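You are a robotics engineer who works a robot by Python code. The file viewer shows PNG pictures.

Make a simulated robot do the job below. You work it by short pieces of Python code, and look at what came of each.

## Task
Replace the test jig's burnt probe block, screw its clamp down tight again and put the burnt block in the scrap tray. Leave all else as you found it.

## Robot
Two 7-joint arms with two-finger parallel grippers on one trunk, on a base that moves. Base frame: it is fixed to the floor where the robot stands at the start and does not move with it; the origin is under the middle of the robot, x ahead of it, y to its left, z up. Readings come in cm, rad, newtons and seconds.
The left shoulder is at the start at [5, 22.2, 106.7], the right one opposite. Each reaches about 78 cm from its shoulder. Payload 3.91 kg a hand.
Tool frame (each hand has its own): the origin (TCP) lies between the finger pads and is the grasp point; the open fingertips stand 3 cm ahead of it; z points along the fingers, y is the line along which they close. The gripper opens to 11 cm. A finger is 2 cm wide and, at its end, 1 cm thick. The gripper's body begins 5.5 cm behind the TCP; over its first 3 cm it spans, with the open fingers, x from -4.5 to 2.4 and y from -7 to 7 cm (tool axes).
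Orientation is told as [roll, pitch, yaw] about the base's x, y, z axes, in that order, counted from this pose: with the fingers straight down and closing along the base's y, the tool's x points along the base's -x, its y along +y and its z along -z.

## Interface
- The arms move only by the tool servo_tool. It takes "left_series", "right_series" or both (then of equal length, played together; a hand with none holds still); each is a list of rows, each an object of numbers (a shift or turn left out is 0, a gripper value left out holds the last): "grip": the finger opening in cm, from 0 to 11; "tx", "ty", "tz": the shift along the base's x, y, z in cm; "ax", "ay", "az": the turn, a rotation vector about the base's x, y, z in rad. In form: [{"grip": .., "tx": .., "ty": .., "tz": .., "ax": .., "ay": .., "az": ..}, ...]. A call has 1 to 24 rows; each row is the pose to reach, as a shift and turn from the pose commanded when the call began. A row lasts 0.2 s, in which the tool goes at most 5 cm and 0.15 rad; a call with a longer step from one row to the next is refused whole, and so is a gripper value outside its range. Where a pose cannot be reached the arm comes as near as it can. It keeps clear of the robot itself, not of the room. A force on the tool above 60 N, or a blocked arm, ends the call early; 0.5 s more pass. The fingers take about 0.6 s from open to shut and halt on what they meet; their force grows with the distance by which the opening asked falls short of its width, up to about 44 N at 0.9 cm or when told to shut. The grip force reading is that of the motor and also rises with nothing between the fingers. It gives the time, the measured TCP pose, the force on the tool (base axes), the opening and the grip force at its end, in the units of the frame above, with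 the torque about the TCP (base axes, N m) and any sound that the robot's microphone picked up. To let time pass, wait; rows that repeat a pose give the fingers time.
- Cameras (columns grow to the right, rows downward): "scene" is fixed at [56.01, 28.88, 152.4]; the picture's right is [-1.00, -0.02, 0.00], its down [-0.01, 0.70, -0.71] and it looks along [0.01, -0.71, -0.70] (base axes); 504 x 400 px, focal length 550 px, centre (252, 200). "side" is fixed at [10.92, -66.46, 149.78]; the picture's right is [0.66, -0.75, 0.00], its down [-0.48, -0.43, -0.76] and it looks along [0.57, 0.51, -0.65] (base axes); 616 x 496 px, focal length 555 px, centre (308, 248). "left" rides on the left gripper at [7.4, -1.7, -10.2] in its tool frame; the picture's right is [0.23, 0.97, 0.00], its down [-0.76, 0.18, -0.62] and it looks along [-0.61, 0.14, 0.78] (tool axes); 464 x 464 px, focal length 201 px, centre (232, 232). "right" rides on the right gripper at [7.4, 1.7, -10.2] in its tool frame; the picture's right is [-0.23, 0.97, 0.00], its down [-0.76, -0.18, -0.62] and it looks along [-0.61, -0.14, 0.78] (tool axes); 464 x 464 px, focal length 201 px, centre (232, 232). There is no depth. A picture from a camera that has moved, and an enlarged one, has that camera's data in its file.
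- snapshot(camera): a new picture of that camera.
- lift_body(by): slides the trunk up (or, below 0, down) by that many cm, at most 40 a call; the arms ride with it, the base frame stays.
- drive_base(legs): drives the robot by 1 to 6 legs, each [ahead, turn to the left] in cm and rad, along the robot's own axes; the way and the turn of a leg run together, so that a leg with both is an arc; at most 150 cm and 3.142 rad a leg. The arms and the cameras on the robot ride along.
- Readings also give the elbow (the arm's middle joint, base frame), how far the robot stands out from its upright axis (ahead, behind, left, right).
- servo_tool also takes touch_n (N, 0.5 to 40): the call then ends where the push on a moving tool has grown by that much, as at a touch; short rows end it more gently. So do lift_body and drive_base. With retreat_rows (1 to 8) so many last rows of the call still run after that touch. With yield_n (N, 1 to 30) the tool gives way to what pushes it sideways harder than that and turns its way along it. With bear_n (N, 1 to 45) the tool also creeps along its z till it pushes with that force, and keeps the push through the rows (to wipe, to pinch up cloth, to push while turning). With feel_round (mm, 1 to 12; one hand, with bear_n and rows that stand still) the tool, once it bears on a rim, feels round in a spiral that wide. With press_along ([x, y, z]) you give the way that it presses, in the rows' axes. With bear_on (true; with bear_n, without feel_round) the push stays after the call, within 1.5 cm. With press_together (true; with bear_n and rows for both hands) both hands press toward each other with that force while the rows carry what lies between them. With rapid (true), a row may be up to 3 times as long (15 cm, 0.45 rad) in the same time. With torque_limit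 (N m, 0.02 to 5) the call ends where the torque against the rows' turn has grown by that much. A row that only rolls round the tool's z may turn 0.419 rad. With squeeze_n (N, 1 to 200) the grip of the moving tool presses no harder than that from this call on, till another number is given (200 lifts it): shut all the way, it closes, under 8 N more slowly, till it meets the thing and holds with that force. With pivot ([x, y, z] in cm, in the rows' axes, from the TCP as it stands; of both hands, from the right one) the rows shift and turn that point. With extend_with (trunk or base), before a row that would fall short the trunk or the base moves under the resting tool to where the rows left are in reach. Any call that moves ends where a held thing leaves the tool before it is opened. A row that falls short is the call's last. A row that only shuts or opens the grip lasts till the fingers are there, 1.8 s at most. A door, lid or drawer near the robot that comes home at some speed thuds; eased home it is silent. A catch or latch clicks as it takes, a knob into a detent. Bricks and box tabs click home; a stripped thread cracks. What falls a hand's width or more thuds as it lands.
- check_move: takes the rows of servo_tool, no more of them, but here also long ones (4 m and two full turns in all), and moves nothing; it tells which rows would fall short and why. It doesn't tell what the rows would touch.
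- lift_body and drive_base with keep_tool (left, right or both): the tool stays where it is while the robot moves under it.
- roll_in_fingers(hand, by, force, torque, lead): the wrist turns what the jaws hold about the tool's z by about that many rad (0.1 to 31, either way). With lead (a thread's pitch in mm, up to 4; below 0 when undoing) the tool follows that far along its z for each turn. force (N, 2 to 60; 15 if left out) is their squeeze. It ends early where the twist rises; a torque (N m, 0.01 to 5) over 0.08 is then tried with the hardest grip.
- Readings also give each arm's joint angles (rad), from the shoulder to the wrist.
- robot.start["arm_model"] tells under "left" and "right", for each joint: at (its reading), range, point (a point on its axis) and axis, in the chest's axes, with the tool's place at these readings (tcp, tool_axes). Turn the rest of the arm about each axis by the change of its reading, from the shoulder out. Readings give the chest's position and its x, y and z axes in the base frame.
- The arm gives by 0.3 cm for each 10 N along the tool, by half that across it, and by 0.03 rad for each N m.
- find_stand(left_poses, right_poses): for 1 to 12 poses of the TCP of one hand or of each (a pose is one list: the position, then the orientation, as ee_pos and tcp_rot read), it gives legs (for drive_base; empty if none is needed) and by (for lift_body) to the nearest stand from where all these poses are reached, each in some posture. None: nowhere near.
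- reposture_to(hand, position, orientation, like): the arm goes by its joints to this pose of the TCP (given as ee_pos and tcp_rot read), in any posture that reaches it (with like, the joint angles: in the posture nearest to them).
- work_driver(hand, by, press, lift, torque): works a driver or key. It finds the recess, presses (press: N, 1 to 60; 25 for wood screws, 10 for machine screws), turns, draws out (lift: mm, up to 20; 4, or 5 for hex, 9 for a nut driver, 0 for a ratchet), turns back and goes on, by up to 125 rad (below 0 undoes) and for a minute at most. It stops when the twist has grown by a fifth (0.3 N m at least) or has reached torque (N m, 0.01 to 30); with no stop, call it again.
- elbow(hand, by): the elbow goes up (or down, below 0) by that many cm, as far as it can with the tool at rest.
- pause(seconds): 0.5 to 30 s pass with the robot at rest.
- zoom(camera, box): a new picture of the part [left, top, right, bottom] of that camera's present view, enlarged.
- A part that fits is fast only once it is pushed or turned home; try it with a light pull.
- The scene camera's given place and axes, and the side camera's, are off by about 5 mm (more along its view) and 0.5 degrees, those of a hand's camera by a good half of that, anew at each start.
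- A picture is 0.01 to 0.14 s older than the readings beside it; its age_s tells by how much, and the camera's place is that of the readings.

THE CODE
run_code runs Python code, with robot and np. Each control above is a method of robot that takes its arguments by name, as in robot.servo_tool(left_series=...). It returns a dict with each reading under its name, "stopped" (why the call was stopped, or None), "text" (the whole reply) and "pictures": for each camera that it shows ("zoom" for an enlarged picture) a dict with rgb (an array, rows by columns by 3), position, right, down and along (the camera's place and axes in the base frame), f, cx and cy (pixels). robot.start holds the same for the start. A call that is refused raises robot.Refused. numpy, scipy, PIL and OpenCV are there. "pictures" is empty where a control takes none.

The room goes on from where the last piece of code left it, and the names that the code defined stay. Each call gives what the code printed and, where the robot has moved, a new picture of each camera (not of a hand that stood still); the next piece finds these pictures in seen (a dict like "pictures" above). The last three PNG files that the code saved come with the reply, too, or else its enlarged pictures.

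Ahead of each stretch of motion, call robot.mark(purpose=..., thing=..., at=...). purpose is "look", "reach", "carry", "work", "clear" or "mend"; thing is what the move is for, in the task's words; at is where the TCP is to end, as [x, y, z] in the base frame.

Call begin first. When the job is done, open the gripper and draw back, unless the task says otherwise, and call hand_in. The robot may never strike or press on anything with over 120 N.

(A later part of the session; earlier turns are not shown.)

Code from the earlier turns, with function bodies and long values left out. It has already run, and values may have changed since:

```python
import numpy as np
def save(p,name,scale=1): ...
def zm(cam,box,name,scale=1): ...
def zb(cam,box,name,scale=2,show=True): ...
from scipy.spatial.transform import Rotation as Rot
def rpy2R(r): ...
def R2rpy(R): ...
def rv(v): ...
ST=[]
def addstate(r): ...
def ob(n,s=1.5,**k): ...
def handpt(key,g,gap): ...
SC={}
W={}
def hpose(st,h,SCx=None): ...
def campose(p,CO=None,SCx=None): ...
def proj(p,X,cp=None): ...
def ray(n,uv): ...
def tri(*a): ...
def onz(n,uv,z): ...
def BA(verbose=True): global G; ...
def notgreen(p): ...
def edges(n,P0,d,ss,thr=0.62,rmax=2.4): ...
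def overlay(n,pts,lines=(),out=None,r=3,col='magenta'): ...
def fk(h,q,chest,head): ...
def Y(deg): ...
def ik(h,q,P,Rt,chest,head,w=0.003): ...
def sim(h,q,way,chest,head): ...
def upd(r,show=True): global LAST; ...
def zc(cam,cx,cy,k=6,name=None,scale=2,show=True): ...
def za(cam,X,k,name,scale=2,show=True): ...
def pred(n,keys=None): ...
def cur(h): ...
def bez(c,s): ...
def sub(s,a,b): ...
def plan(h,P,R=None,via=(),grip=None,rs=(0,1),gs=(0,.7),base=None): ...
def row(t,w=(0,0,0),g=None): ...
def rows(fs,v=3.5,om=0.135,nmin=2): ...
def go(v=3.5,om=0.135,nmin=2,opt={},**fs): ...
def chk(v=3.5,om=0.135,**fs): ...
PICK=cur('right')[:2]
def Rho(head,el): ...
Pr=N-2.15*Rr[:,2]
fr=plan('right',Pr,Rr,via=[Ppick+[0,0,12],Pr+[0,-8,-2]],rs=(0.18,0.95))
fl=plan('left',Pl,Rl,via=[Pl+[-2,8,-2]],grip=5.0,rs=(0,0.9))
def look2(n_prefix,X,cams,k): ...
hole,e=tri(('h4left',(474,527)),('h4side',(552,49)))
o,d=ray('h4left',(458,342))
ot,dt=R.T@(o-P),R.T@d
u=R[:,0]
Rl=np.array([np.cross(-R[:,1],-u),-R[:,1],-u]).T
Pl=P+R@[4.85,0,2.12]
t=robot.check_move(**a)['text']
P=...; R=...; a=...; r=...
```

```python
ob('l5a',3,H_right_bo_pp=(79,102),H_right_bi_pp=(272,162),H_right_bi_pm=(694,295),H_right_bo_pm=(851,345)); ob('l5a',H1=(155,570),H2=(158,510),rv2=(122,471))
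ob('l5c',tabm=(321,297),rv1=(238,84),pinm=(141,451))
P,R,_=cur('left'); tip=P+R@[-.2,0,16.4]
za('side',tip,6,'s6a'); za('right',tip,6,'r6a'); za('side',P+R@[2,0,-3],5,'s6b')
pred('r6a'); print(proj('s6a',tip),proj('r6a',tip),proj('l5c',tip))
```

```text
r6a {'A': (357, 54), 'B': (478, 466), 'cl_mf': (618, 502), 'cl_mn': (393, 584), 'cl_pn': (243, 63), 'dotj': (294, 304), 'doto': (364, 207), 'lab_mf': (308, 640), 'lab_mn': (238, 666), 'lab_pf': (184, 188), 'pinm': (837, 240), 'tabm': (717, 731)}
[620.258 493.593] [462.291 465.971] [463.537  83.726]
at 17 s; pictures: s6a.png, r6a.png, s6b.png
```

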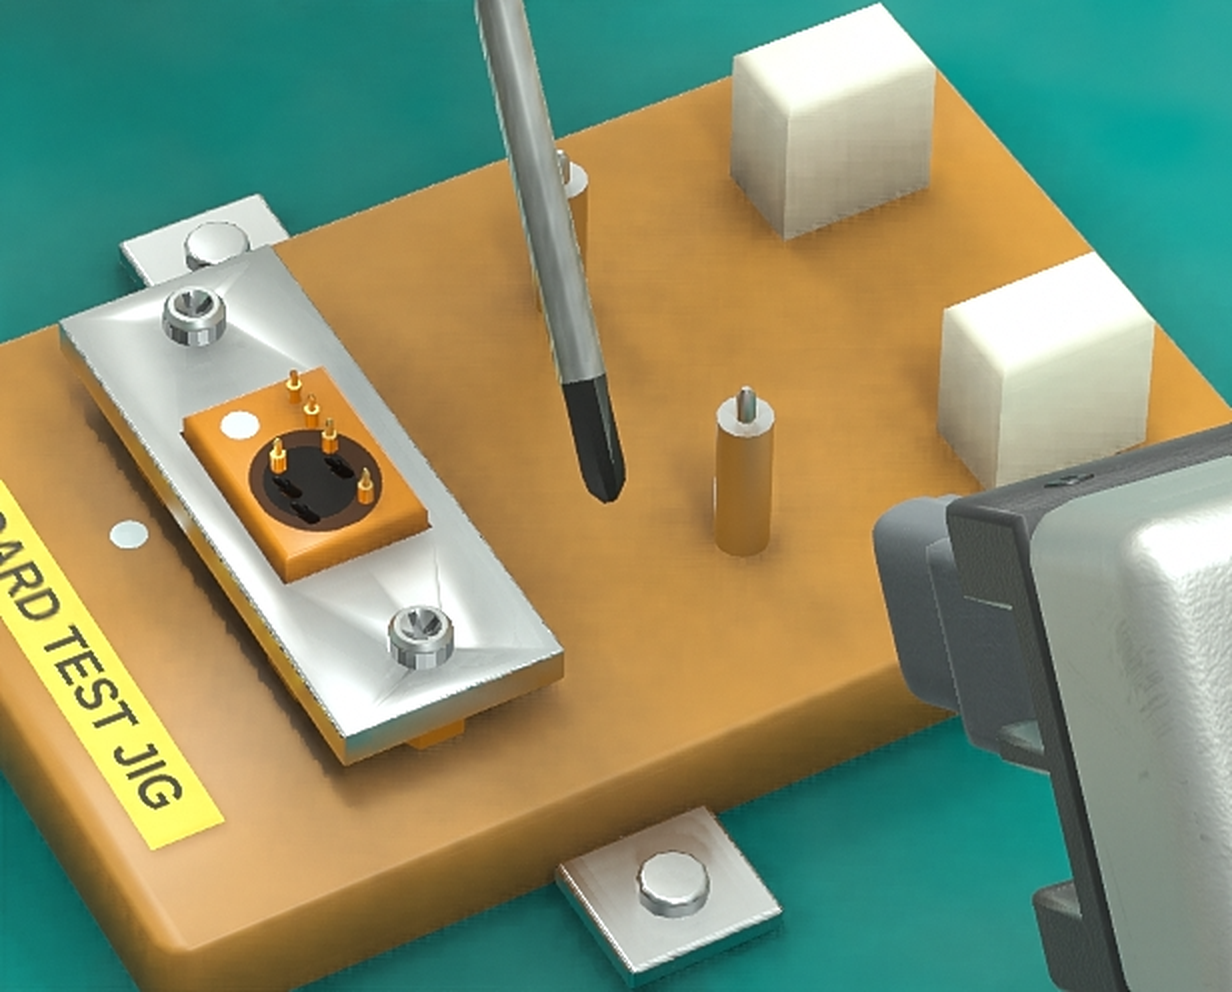

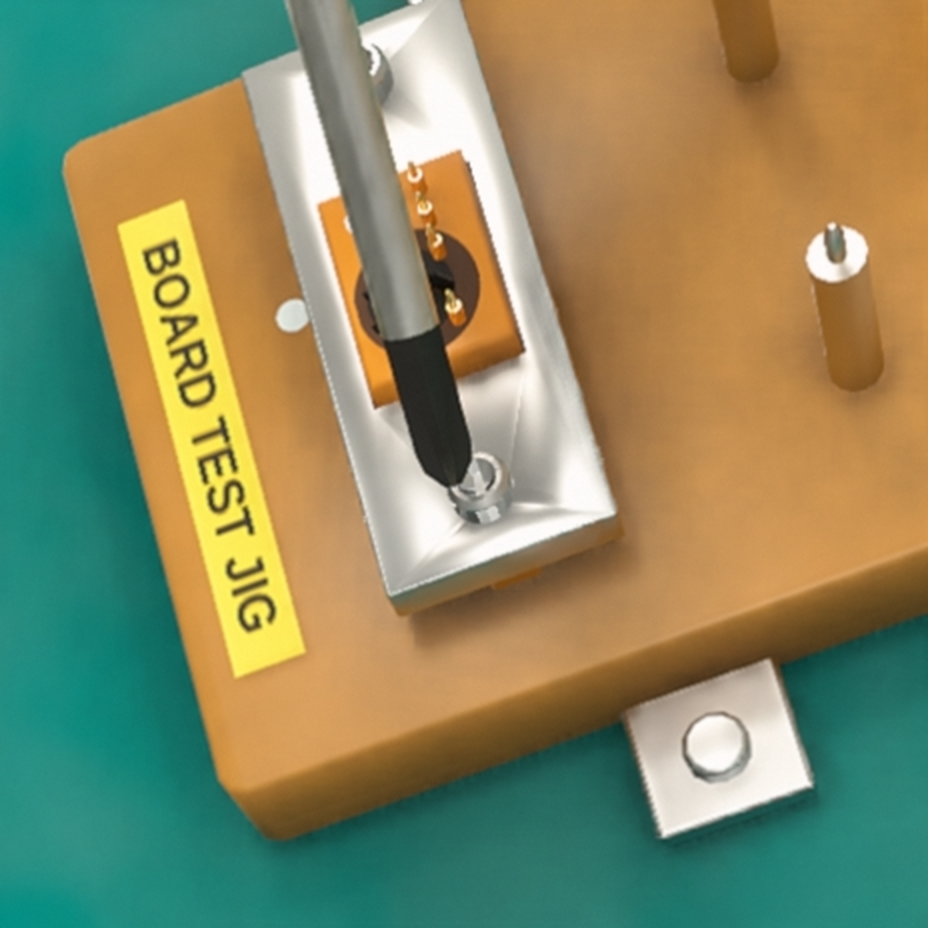

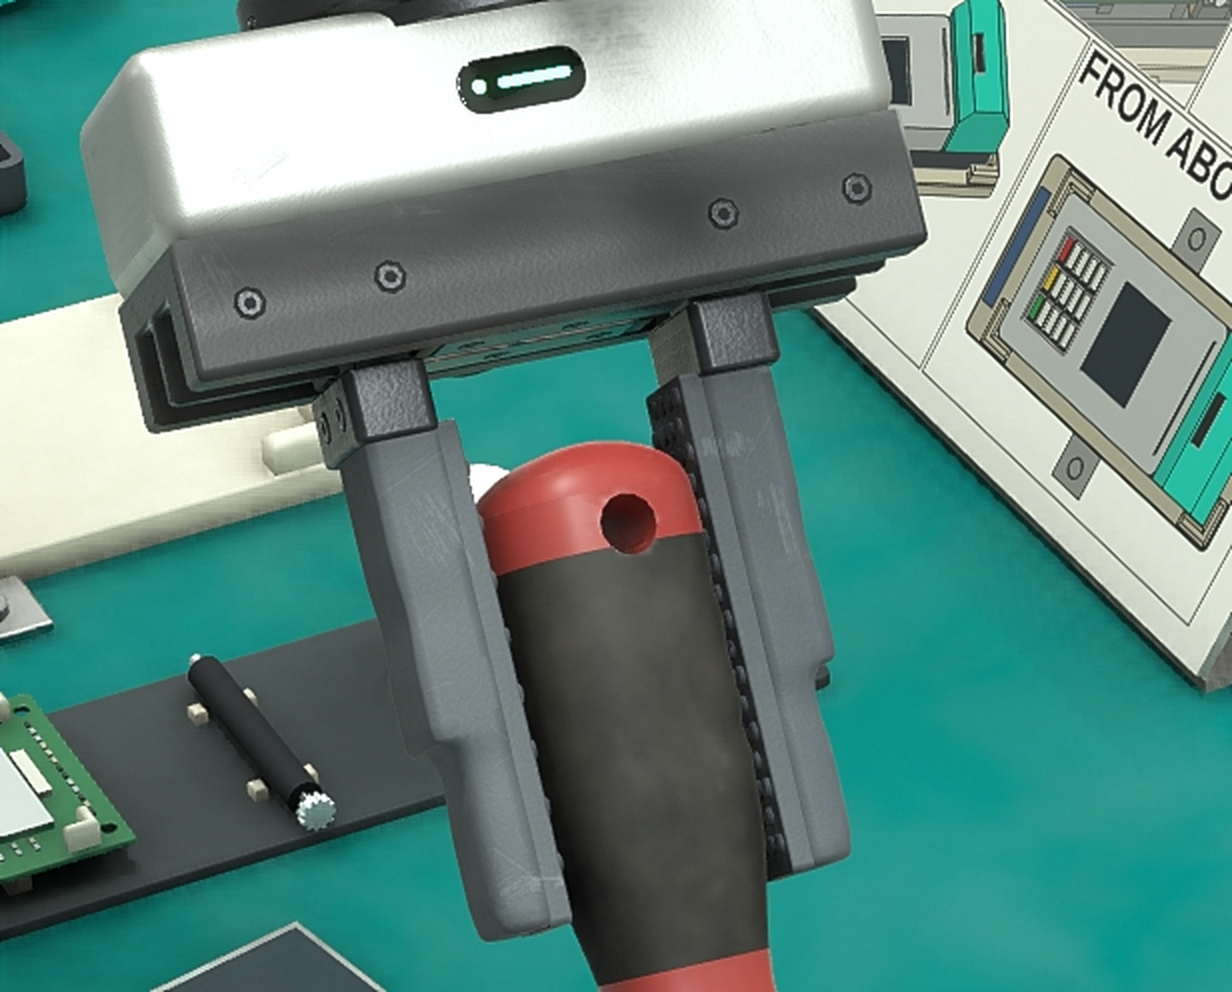

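```python
ob('s6b',H_left_bo_pp=(249,302),H_left_bi_pp=(390,277),H_left_bi_pm=(724,213),H_left_bo_pm=(856,188))
ob('r6a',cl_mf=(618,515),cl_mn=(391,597),cl_pn=(242,74),dotj=(292,315),lab_mf=(306,653),lab_mn=(236,678),lab_pf=(183,200),pinm=(837,252),tabm=(716,742))
ob('s6a',cl_pn=(59,321),dotj=(129,534))
ob('s6a',2,tip6=(608,501)); ob('r6a',2,tip6=(450,487)); ob('l5c',4,tip6=(463,75))
BA(['A','B','tip6'])
P,R=hpose(len(ST)-1,'left'); TIP=R.T@(W['tip6']-P); print('TIP',TIP)
assert np.linalg.norm(TIP-[0,0,16.5])<0.6
RL=Y(62); Pt=W['B']+[0,0,1.0]-RL@TIP
f=plan('left',Pt,RL,via=[Pt+[0,0,4]],rs=(0,.85))
for s in np.linspace(0,1,6):
    t,w,_=f(s); print(P+t+rv(w)@R@TIP)
robot.mark(purpose='carry',thing='screwdriver to the clamp screw',at=Pt.tolist())
r=go(left=f,om=0.11)
def tipw():
    P,R,_=cur('left'); return P+R@TIP
def looktip(n,X):
    for c in('side','right','left'):
        za(c,X,6,n+c); print(c,'tip',proj(n+c,tipw()),'X',proj(n+c,X))
looktip('t7',W['B']); print(tipw()-W['B'])
```

```text
rms 0.4181157765000202 [('r_rest', 'r_pf', array([-3.3, -0.2]))]
scene [0.199 0.424 0.37 ] [ 0.476  0.059 -0.108]
side [-0.057  0.202 -0.342] [ 0.173 -0.036 -0.016]
left [-0.051 -0.079 -0.471] [0.035 0.037 0.273]
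right [-0.043  0.277  0.059] [-0.435  0.078 -0.3  ]
{'padx': 0.958, 'pady': 0.066, 'padz': 2.928, 'fsx': 0.549, 'fsy': 1.59, 'fsz': -4.889, 'bx': 2.336, 'bi': 2.51, 'bo': 4.577, 'bz': -6.47}
A [ 58.144 -18.559  83.384] [0.028 0.029 0.06 ]
B [ 55.709 -25.095  83.383] [0.026 0.028 0.06 ]
tip6 [ 54.332 -29.575  89.961] [0.034 0.042 0.073]
TIP [-0.154  0.05  16.617]
[ 54.332 -29.575  89.961]
[ 54.053 -29.329  89.058]
[ 54.182 -28.494  88.042]
[ 54.685 -27.131  86.946]
[ 55.529 -25.303  85.791]
[ 55.707 -24.89   84.437]
stopped: None
left [55.82, -25.07, 101.05] [0.0, -0.007, 1.082] F [-0.4, -0.2, -0.8] T [-0.01, -0.01, 0.04] gap 3.25 44.2 q [1.955, -0.312, -1.618, 0.937, -1.182, 1.66, -0.606]
right [50.84, -41.86, 100.5] [-0.012, 0.872, -2.066] F [0.1, 0.0, 0.6] T [-0.02, -0.01, 0.01] gap 5.05 0.1 q [1.129, 1.529, -0.916, 1.78, -0.794, 1.325, -1.045]
side tip [604.47  421.469] X [611.402 493.357]
right tip [444.881 390.56 ] X [465.928 459.426]
left tip [449.714 524.531] X [459.639 464.396]
[0.194 0.288 1.052]
at 20 s; pictures: scene, left, side, t7side.png, t7right.png, t7left.png
```

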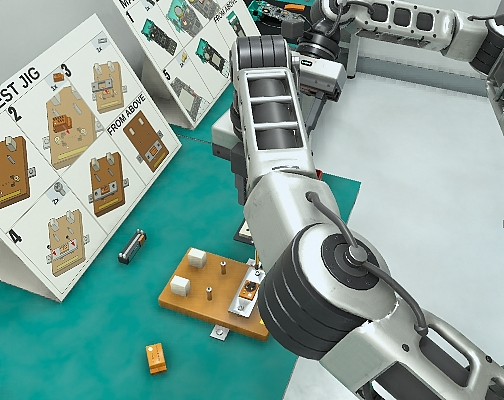

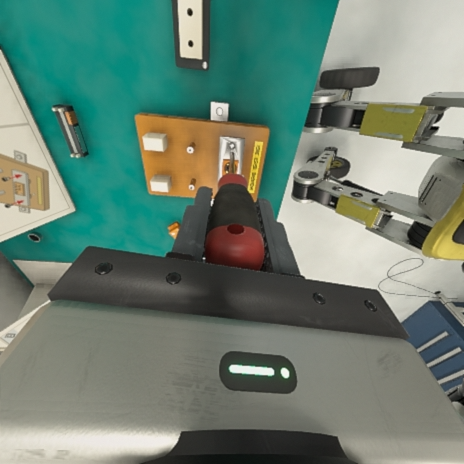

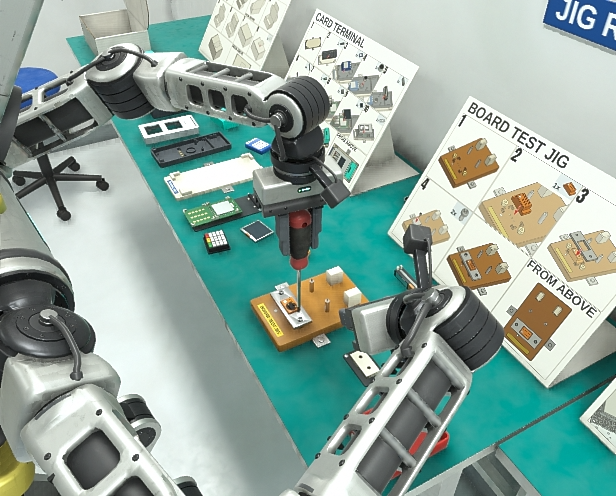

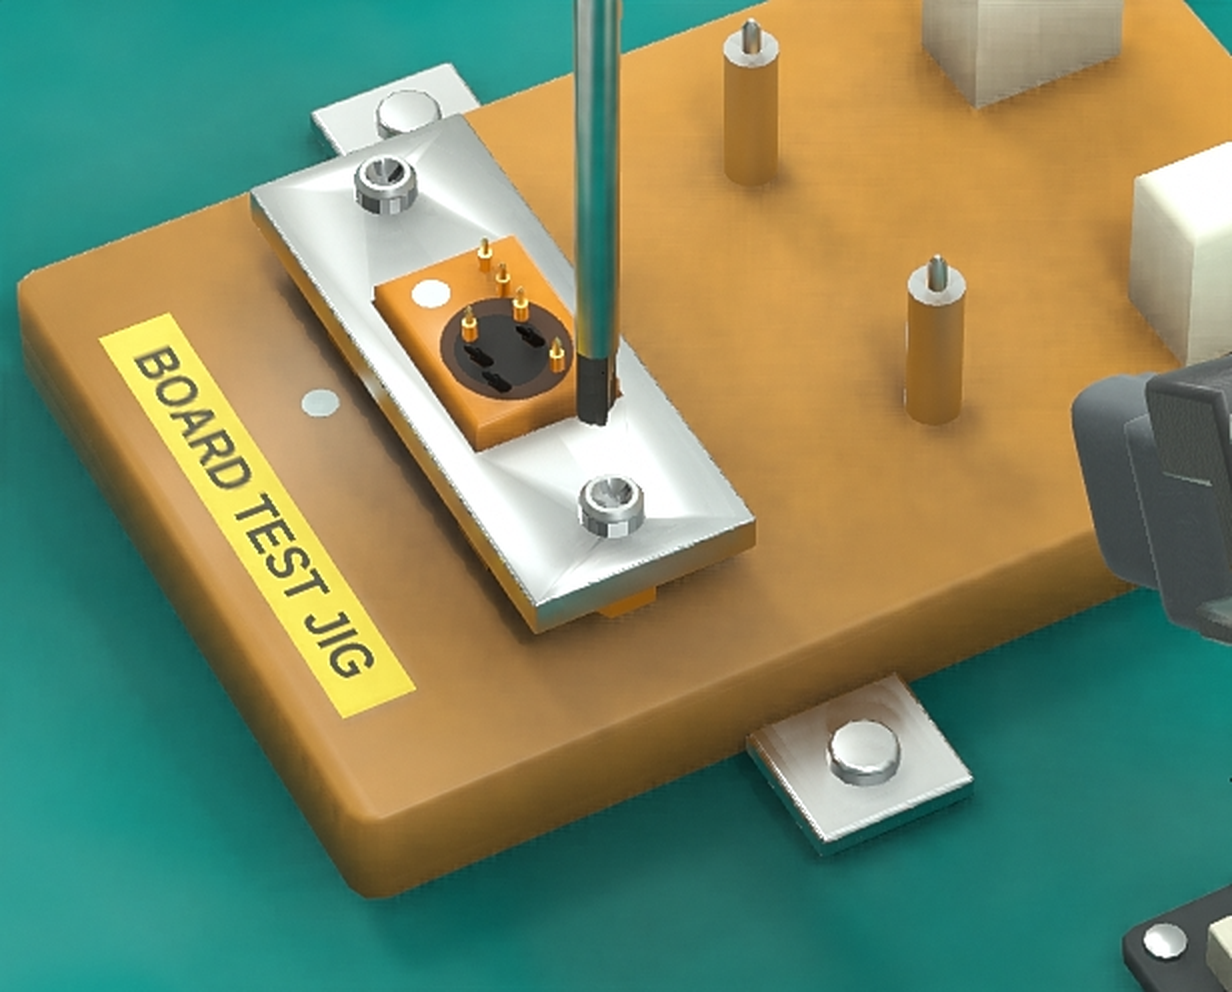

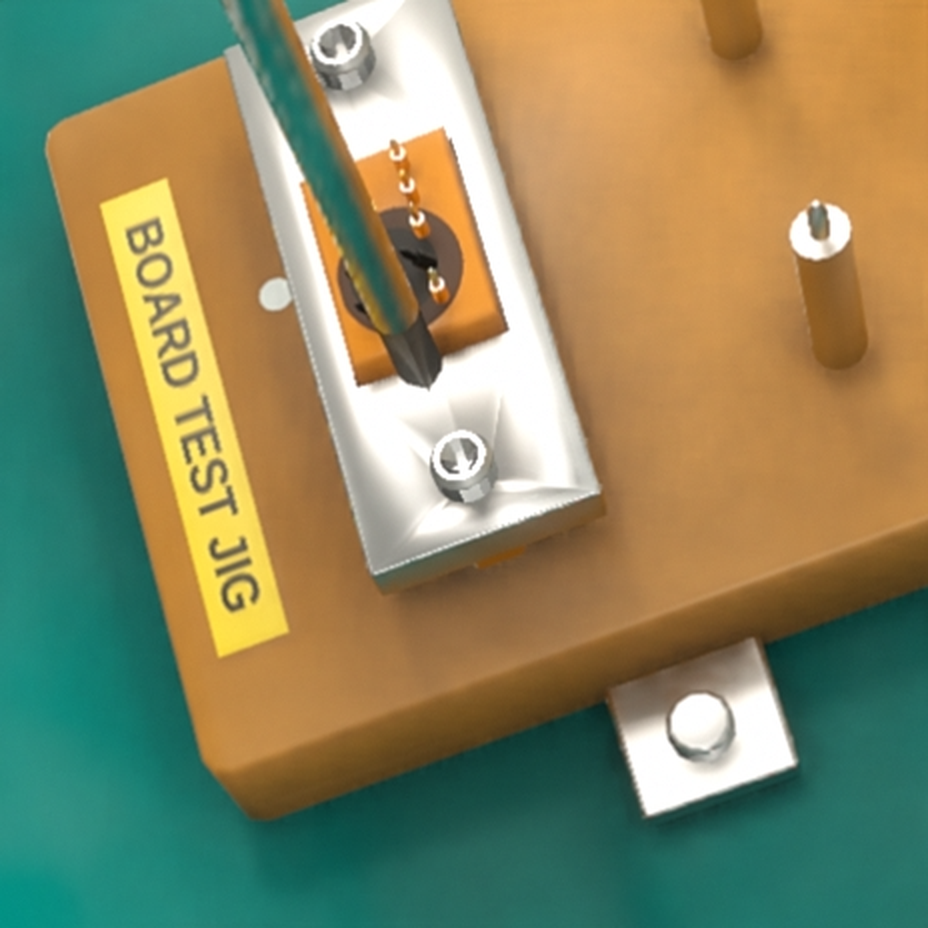

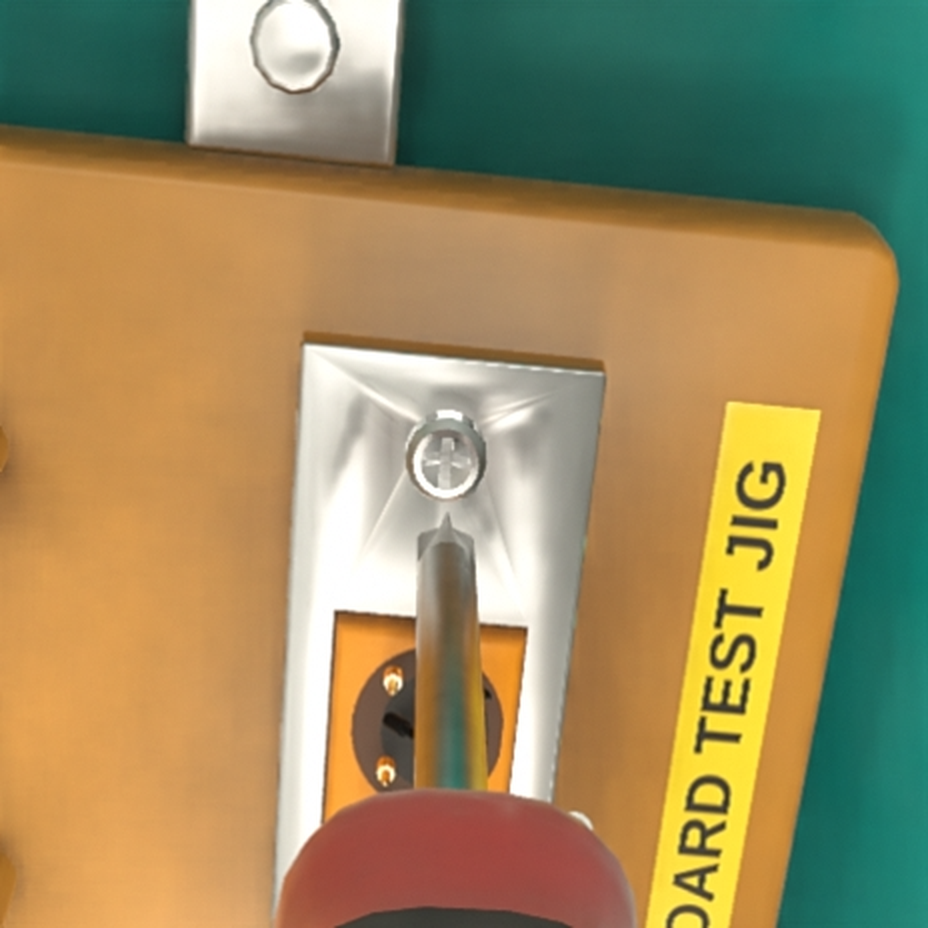

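```python
ob('t7right',A=(339,44),B=(460,457),cl_mf=(600,492),cl_mn=(373,574),cl_pn=(224,51),dotj=(274,294),lab_mf=(289,632),lab_mn=(219,657),lab_pf=(166,178),pinm=(820,230),tabm=(700,721),lab_pn=(99,202))
ob('t7side',lab_pn=(97,336))
ob('t7left',B=(446,463),cl_mf=(302,344),cl_mn=(606,372),lab_mf=(727,401),lab_mn=(821,409),tabm=(295,44))
ob('t7side',2,tip7=(596,424)); ob('t7right',2,tip7=(426,386)); ob('t7left',4,tip7=(447,522))
BA(['A','B','tip7'])
print(W['tip7']-W['B'])
P,R=hpose(len(ST)-1,'left'); print(R.T@(W['tip7']-P))
for k,v in SC.items(): print(k,v[:3],v[3:]*1000)
za('scene',W['B'],6,'t7scene'); print(proj('t7scene',W['tip7']),proj('t7scene',W['B']))
```

```text
rms 0.43308647513686654 [('r_rest', 'r_pf', array([-3.3, -0.2]))]
scene [0.177 0.393 0.348] [ 0.466  0.071 -0.11 ]
side [-0.048  0.207 -0.348] [ 0.189 -0.04  -0.008]
left [-0.051 -0.069 -0.489] [0.015 0.047 0.303]
right [-0.047  0.289  0.043] [-0.44   0.111 -0.294]
{'padx': 0.959, 'pady': 0.066, 'padz': 2.905, 'fsx': 0.549, 'fsy': 1.588, 'fsz': -4.907, 'bx': 2.337, 'bi': 2.51, 'bo': 4.577, 'bz': -6.491}
A [ 58.151 -18.557  83.402] [0.026 0.027 0.052]
B [ 55.714 -25.096  83.4  ] [0.024 0.024 0.051]
tip7 [ 55.766 -24.78   84.537] [0.041 0.052 0.092]
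[0.052 0.316 1.138]
[-0.14   0.058 16.533]
(0, 'left') [-0.02   0.012 -0.053] [-0.399  0.164  0.123]
(0, 'right') [ 0.012 -0.036  0.028] [-0.117 -0.754 -0.801]
(1, 'left') [ 0.004 -0.103  0.009] [-0.68  -0.098 -0.208]
(1, 'right') [-0.005 -0.008 -0.009] [ 0.194  0.109 -0.907]
(2, 'right') [-0.072 -0.015  0.003] [0.368 0.456 2.316]
(4, 'right') [ 0.011  0.023 -0.024] [-0.13   0.021 -0.044]
(5, 'left') [-0.025 -0.048 -0.002] [-1.158  0.243  0.314]
(5, 'right') [ 0.003 -0.024  0.01 ] [0.071 0.048 0.074]
(6, 'left') [0.021 0.07  0.009] [ 0.433 -0.119  0.255]
(6, 'right') [ 0.001 -0.012 -0.028] [ 0.031 -0.128 -0.073]
(8, 'left') [0.008 0.172 0.057] [ 0.924  0.514 -0.37 ]
(8, 'right') [0.083 0.122 0.017] [ 0.675 -0.477 -0.406]
(9, 'left') [-0.114  0.032  0.019] [ 0.298  0.593 -0.19 ]
(9, 'right') [ 0.039 -0.022 -0.044] [-0.758 -0.378 -0.234]
[504.405 363.122] [507.841 398.5  ]
at 20 s; pictures: t7scene.png
```

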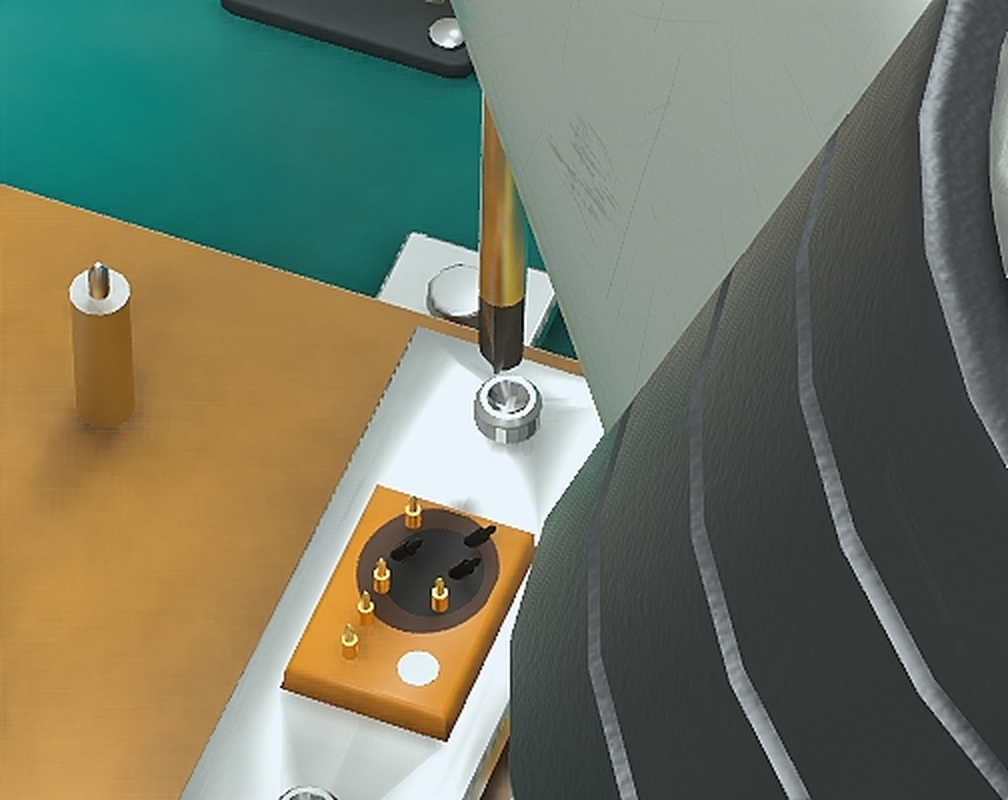

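```python
import inspect
def shift(h,d,n=2,g=None,w=(0,0,0),**o):
    d=np.array(d,float); w=np.array(w,float)
    return upd(robot.servo_tool(**{h+'_series':[row(d*(i+1)/n,w*(i+1)/n,g=g) for i in range(n)]},**o))
robot.mark(purpose='reach',thing='clamp screw',at=(cur('left')[0]+[-.08,-.33,-.5]).tolist())
shift('left',[-.07,-.33,-.5])
def looktip(n,X,cams=('side','scene','left'),dz=0.6):
    for c in cams:
        za(c,X,6,n+c); print(c,'want',proj(n+c,X+[0,0,dz]),'X',proj(n+c,X))
looktip('t8',W['B'])
```

```text
stopped: None
left [55.58, -25.25, 100.58] [0.002, -0.005, 1.08] F [0.2, 1.3, -0.1] T [0.01, 0.04, -0.01] gap 3.25 43.9 q [1.944, -0.325, -1.621, 0.929, -1.187, 1.653, -0.606]
right [50.83, -41.86, 100.5] [-0.012, 0.872, -2.066] F [-1.0, -0.6, 0.2] T [-0.01, -0.01, 0.0] gap 5.05 0.1 q [1.129, 1.529, -0.916, 1.78, -0.794, 1.325, -1.045]
side want [611.288 463.267] X [611.709 493.736]
scene want [508.253 369.926] X [507.841 398.5  ]
left want [461.965 481.88 ] X [461.904 464.988]
at 20 s; pictures: scene, left, side, t8side.png, t8scene.png, t8left.png
```

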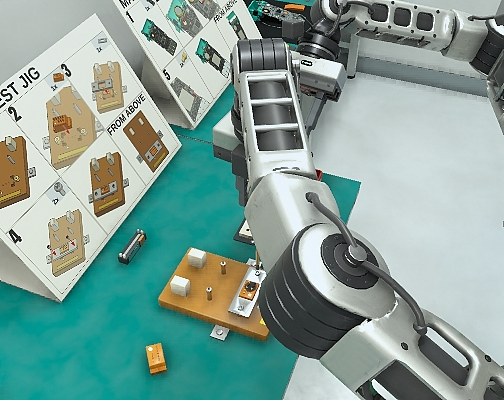

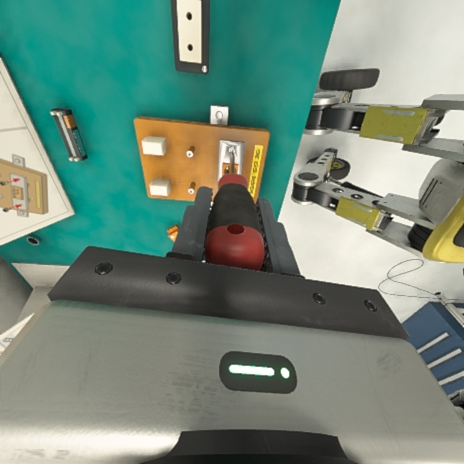

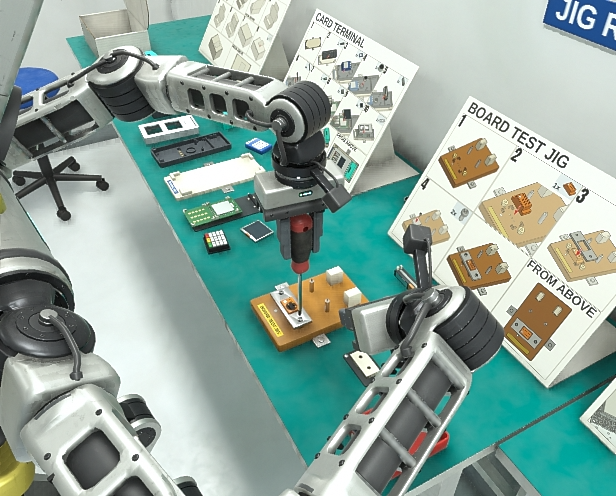

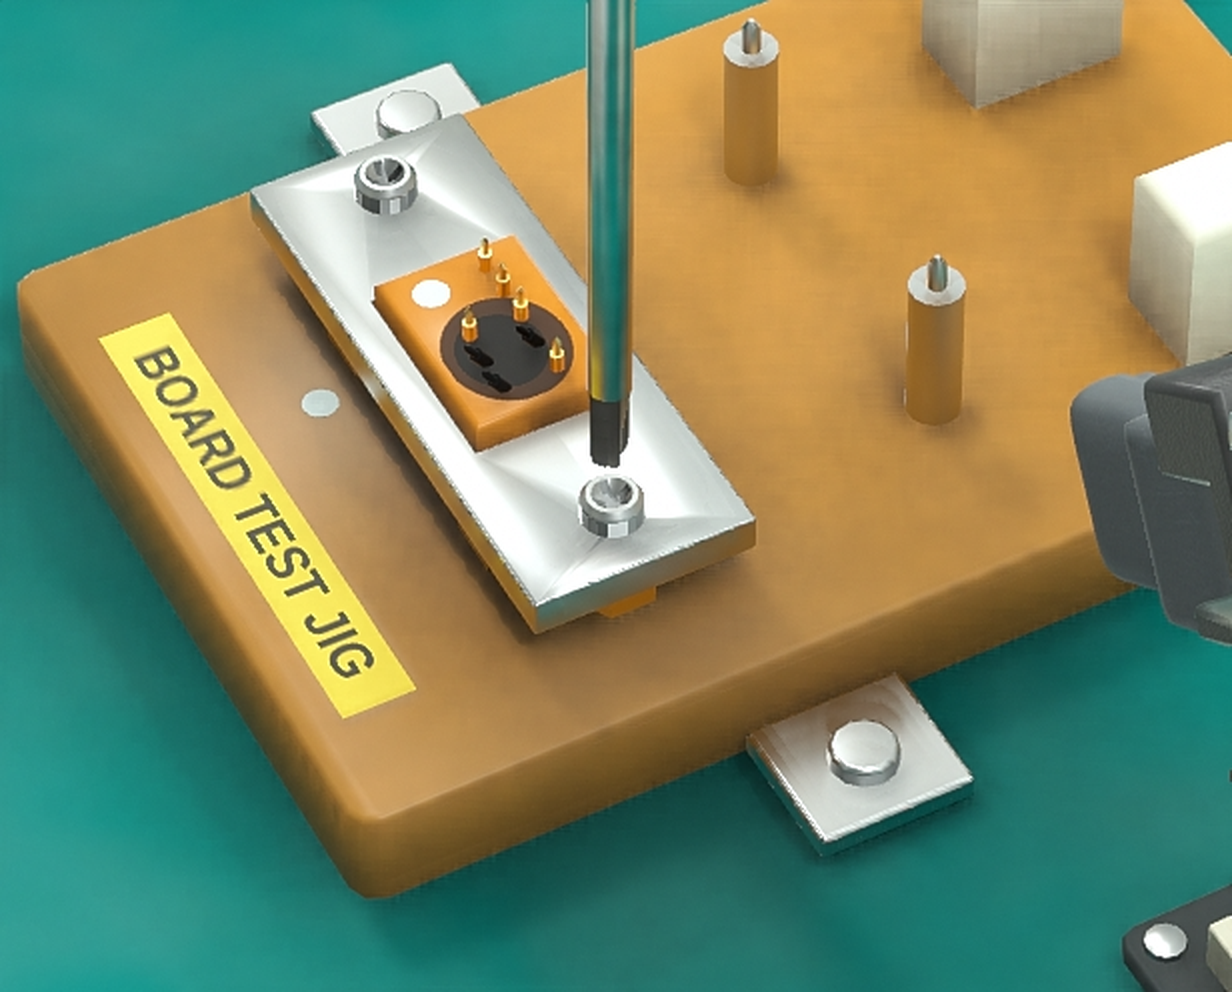

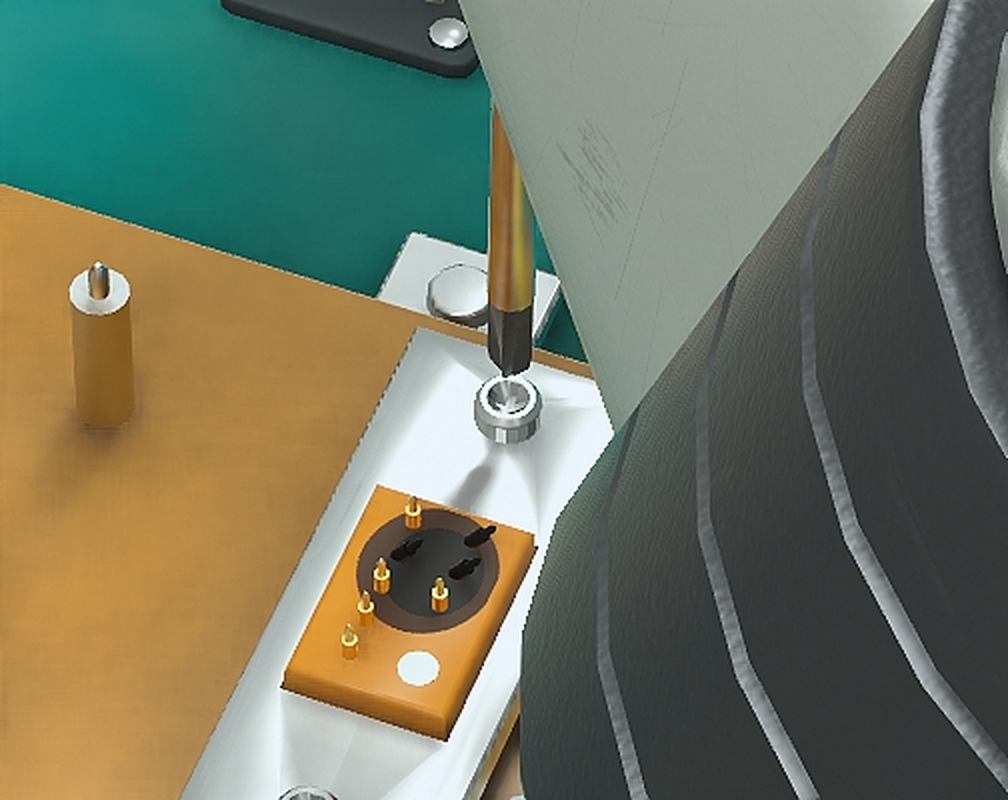

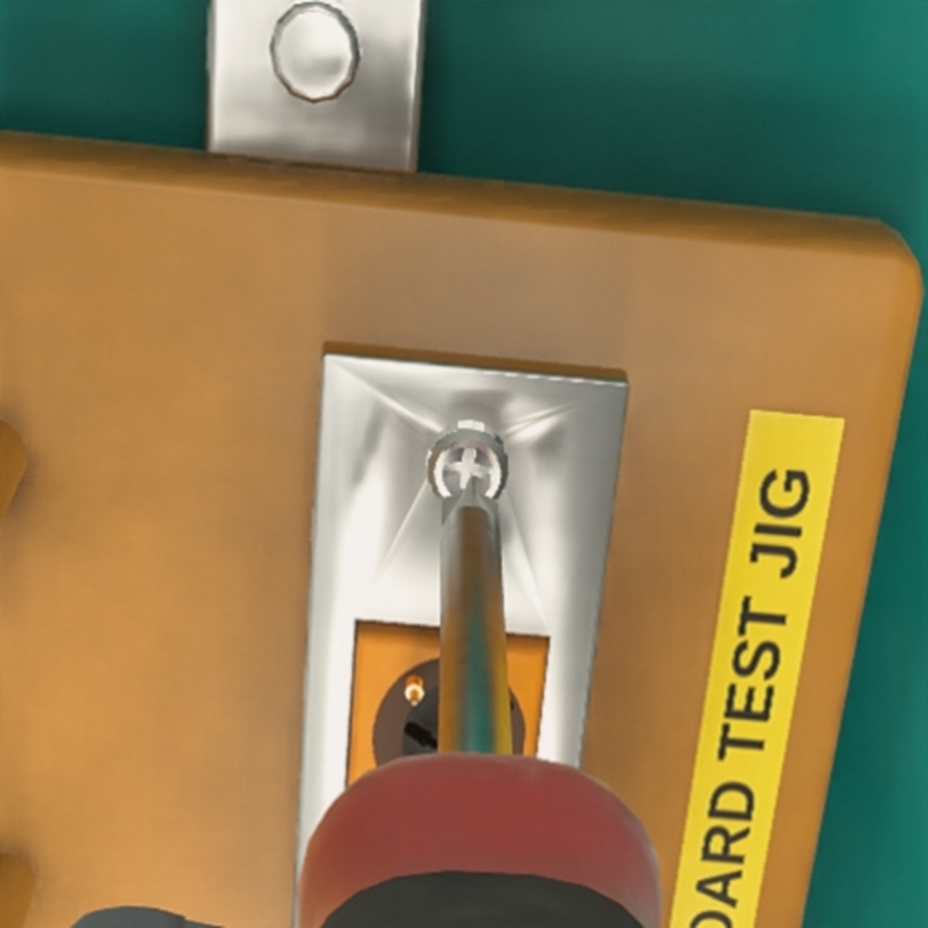

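```python
OVER={'B':cur('left')}
robot.mark(purpose='work',thing='clamp screw',at=(cur('left')[0]+[0,0,-.5]).tolist())
r=upd(robot.work_driver(hand='left',by=-38,press=10,lift=4,torque=2.0),False); print(r['text'])
looktip('t9',W['B'],('side','scene','right'),0.5)
```

```text
clock: 76.7
left_ee_pos: [55.64, -25.13, 100.43]
left_tcp_rot: [-0.004, 0.012, -2.216]
left_wrist_force: [0.6, -0.3, -0.2]
left_torque: [0.01, 0.0, -0.01]
left_finger_gap: 3.24
left_finger_force: 43.9
left_joint angles: [2.014, -0.332, -1.742, 0.929, -1.054, 1.595, 2.349]
left_elbow: [49.59, 3.0, 118.36]
right_ee_pos: [50.84, -41.85, 100.52]
right_tcp_rot: [-0.01, 0.874, -2.064]
right_wrist_force: [0.4, -0.1, -0.3]
right_torque: [-0.02, -0.03, -0.02]
right_finger_gap: 5.05
right_finger_force: 0.1
right_joint angles: [1.129, 1.529, -0.916, 1.78, -0.794, 1.325, -1.045]
right_elbow: [15.93, -54.12, 106.49]
trunk travel left (down, up): [-30.8, 17.4]
robot x, y, heading: [18.4, -1.76, -0.199]
stands out: [47.5, 29.3, 29.3, 57.3]
chest position: [18.16, -1.79, 106.66]
chest axes: [[0.9804, -0.1972, -0.0001], [0.1972, 0.9804, 0.0], [0.0001, 0.0, 1.0]]
turned: -8.255
side want [611.359 468.363] X [611.709 493.736]
scene want [508.184 374.707] X [507.841 398.5  ]
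right want [455.978 441.489] X [465.498 462.73 ]
at 77 s; pictures: scene, left, side, t9side.png, t9scene.png, t9right.png
```

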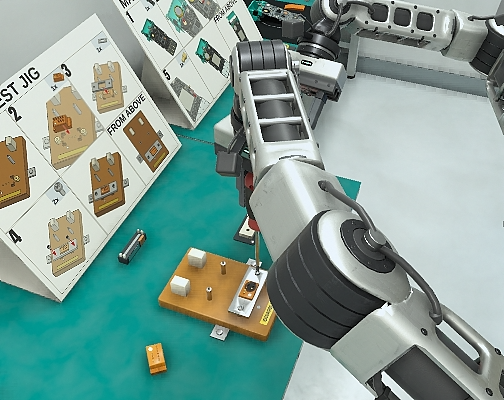

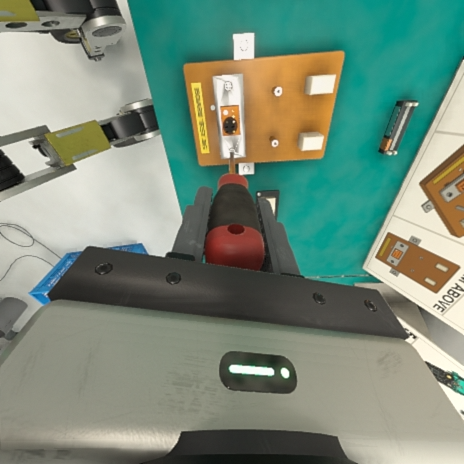

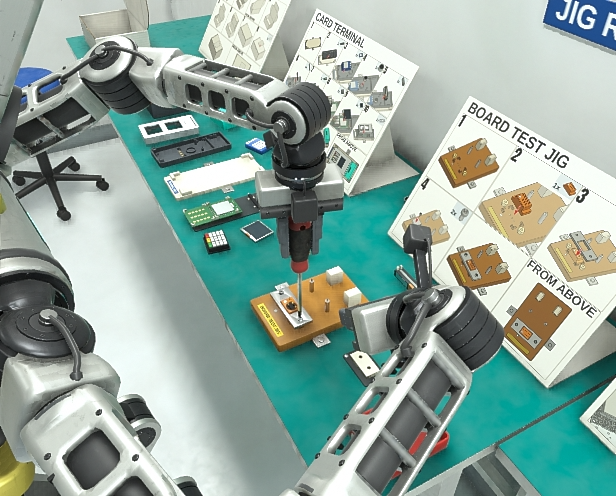

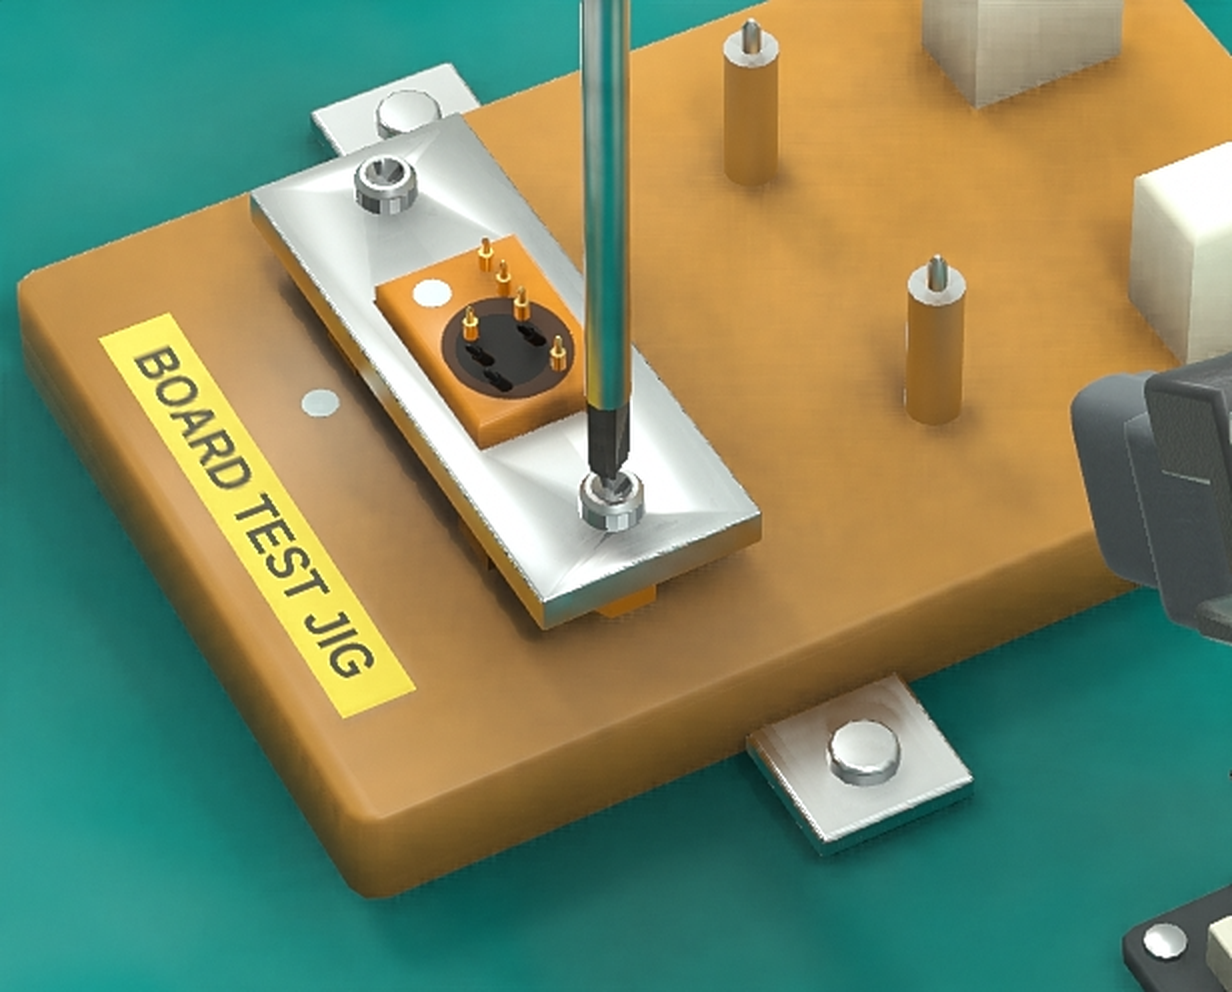

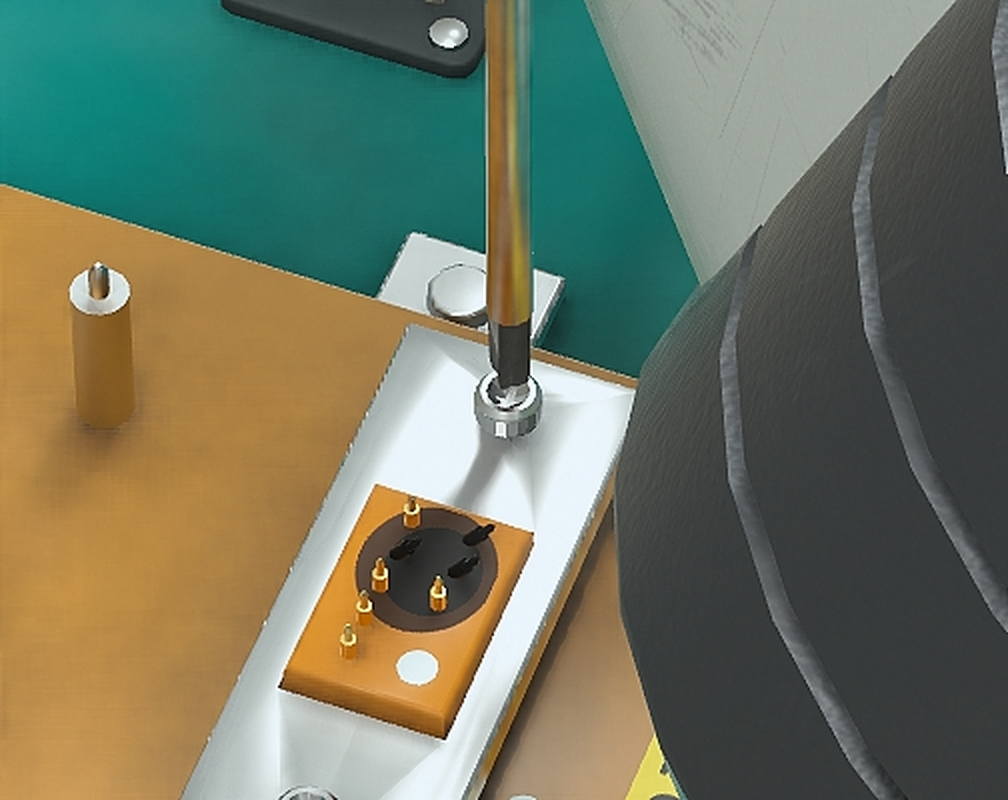

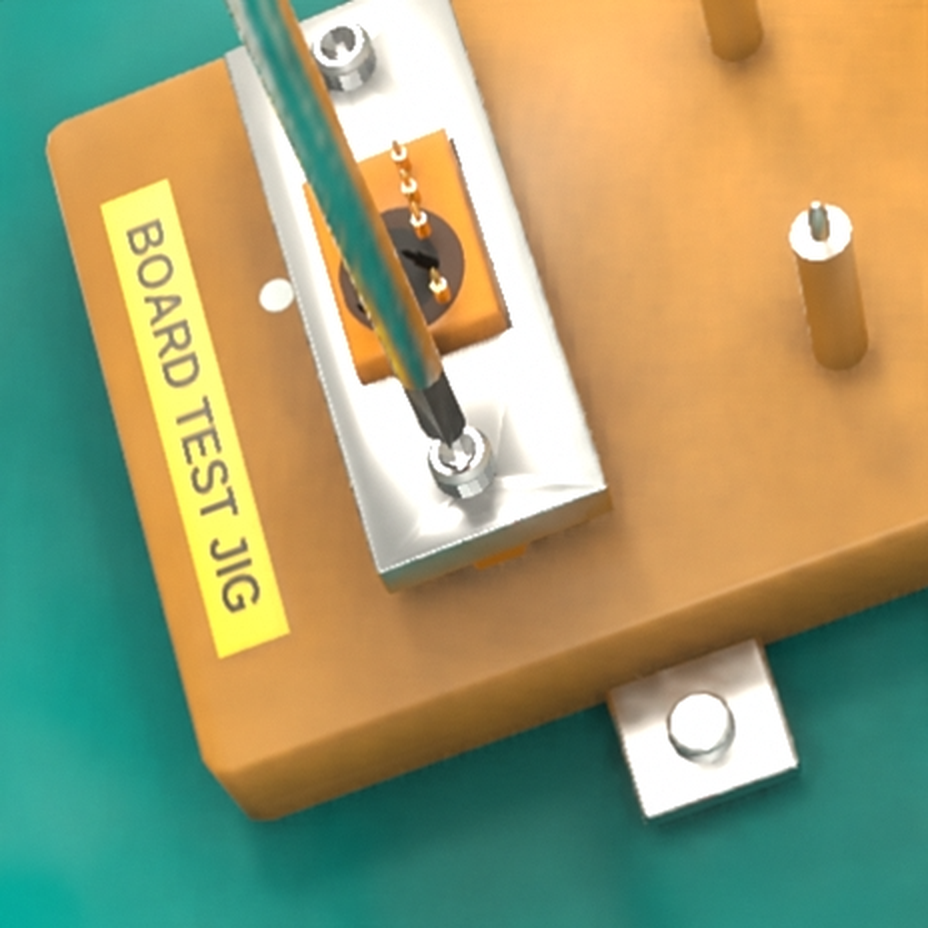

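```python
P,R,_=cur('left'); TIP=np.array([-0.145,0.055,16.6])
Pt=np.array([55.68,-25.3,100.6])+(W['A']-W['B'])
Rm=Y(62); tot=-2.95
def f(s,P=P,R=R,Pt=Pt):
    w=Rot.from_matrix(rv([0,0,-tot])@Rm@R.T).as_rotvec()
    return bez([P,P+[0,0,3.5],Pt+[0,0,3.5],Pt],s)-P,Rot.from_matrix(rv([0,0,tot*s])@rv(w*s)).as_rotvec(),None
a=rows(dict(left=f),om=0.145); print(len(a['left_series']),a['left_series'][-1],robot.check_move(**a)['text'])
robot.mark(purpose='carry',thing='screwdriver to the second clamp screw',at=Pt.tolist())
upd(robot.servo_tool(**a))
looktip('t10',W['A'],('side','right','left'))
```

```text
23 {'tx': 2.4775619980787766, 'ty': 6.369275282001752, 'tz': 0.17271397184069315, 'ax': 0.004597033961665325, 'ay': 0.018370808712365596, 'az': -2.9850482387245227} every row is in reach
stopped: None
left [58.23, -18.64, 100.51] [-0.003, 0.002, 1.085] F [-0.1, 0.6, -1.0] T [0.02, -0.01, -0.04] gap 3.24 44.5 q [1.831, -0.065, -1.473, 1.227, -1.354, 1.73, -0.538]
right [50.83, -41.85, 100.5] [-0.012, 0.873, -2.065] F [-0.2, -0.4, -0.4] T [0.02, -0.03, 0.05] gap 5.05 0.0 q [1.127, 1.529, -0.918, 1.782, -0.794, 1.323, -1.045]
side want [611.367 465.694] X [612.696 495.953]
right want [454.363 438.31 ] X [467.377 469.738]
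left want [460.242 484.692] X [459.969 468.166]
at 82 s; pictures: scene, left, side, t10side.png, t10right.png, t10left.png
```

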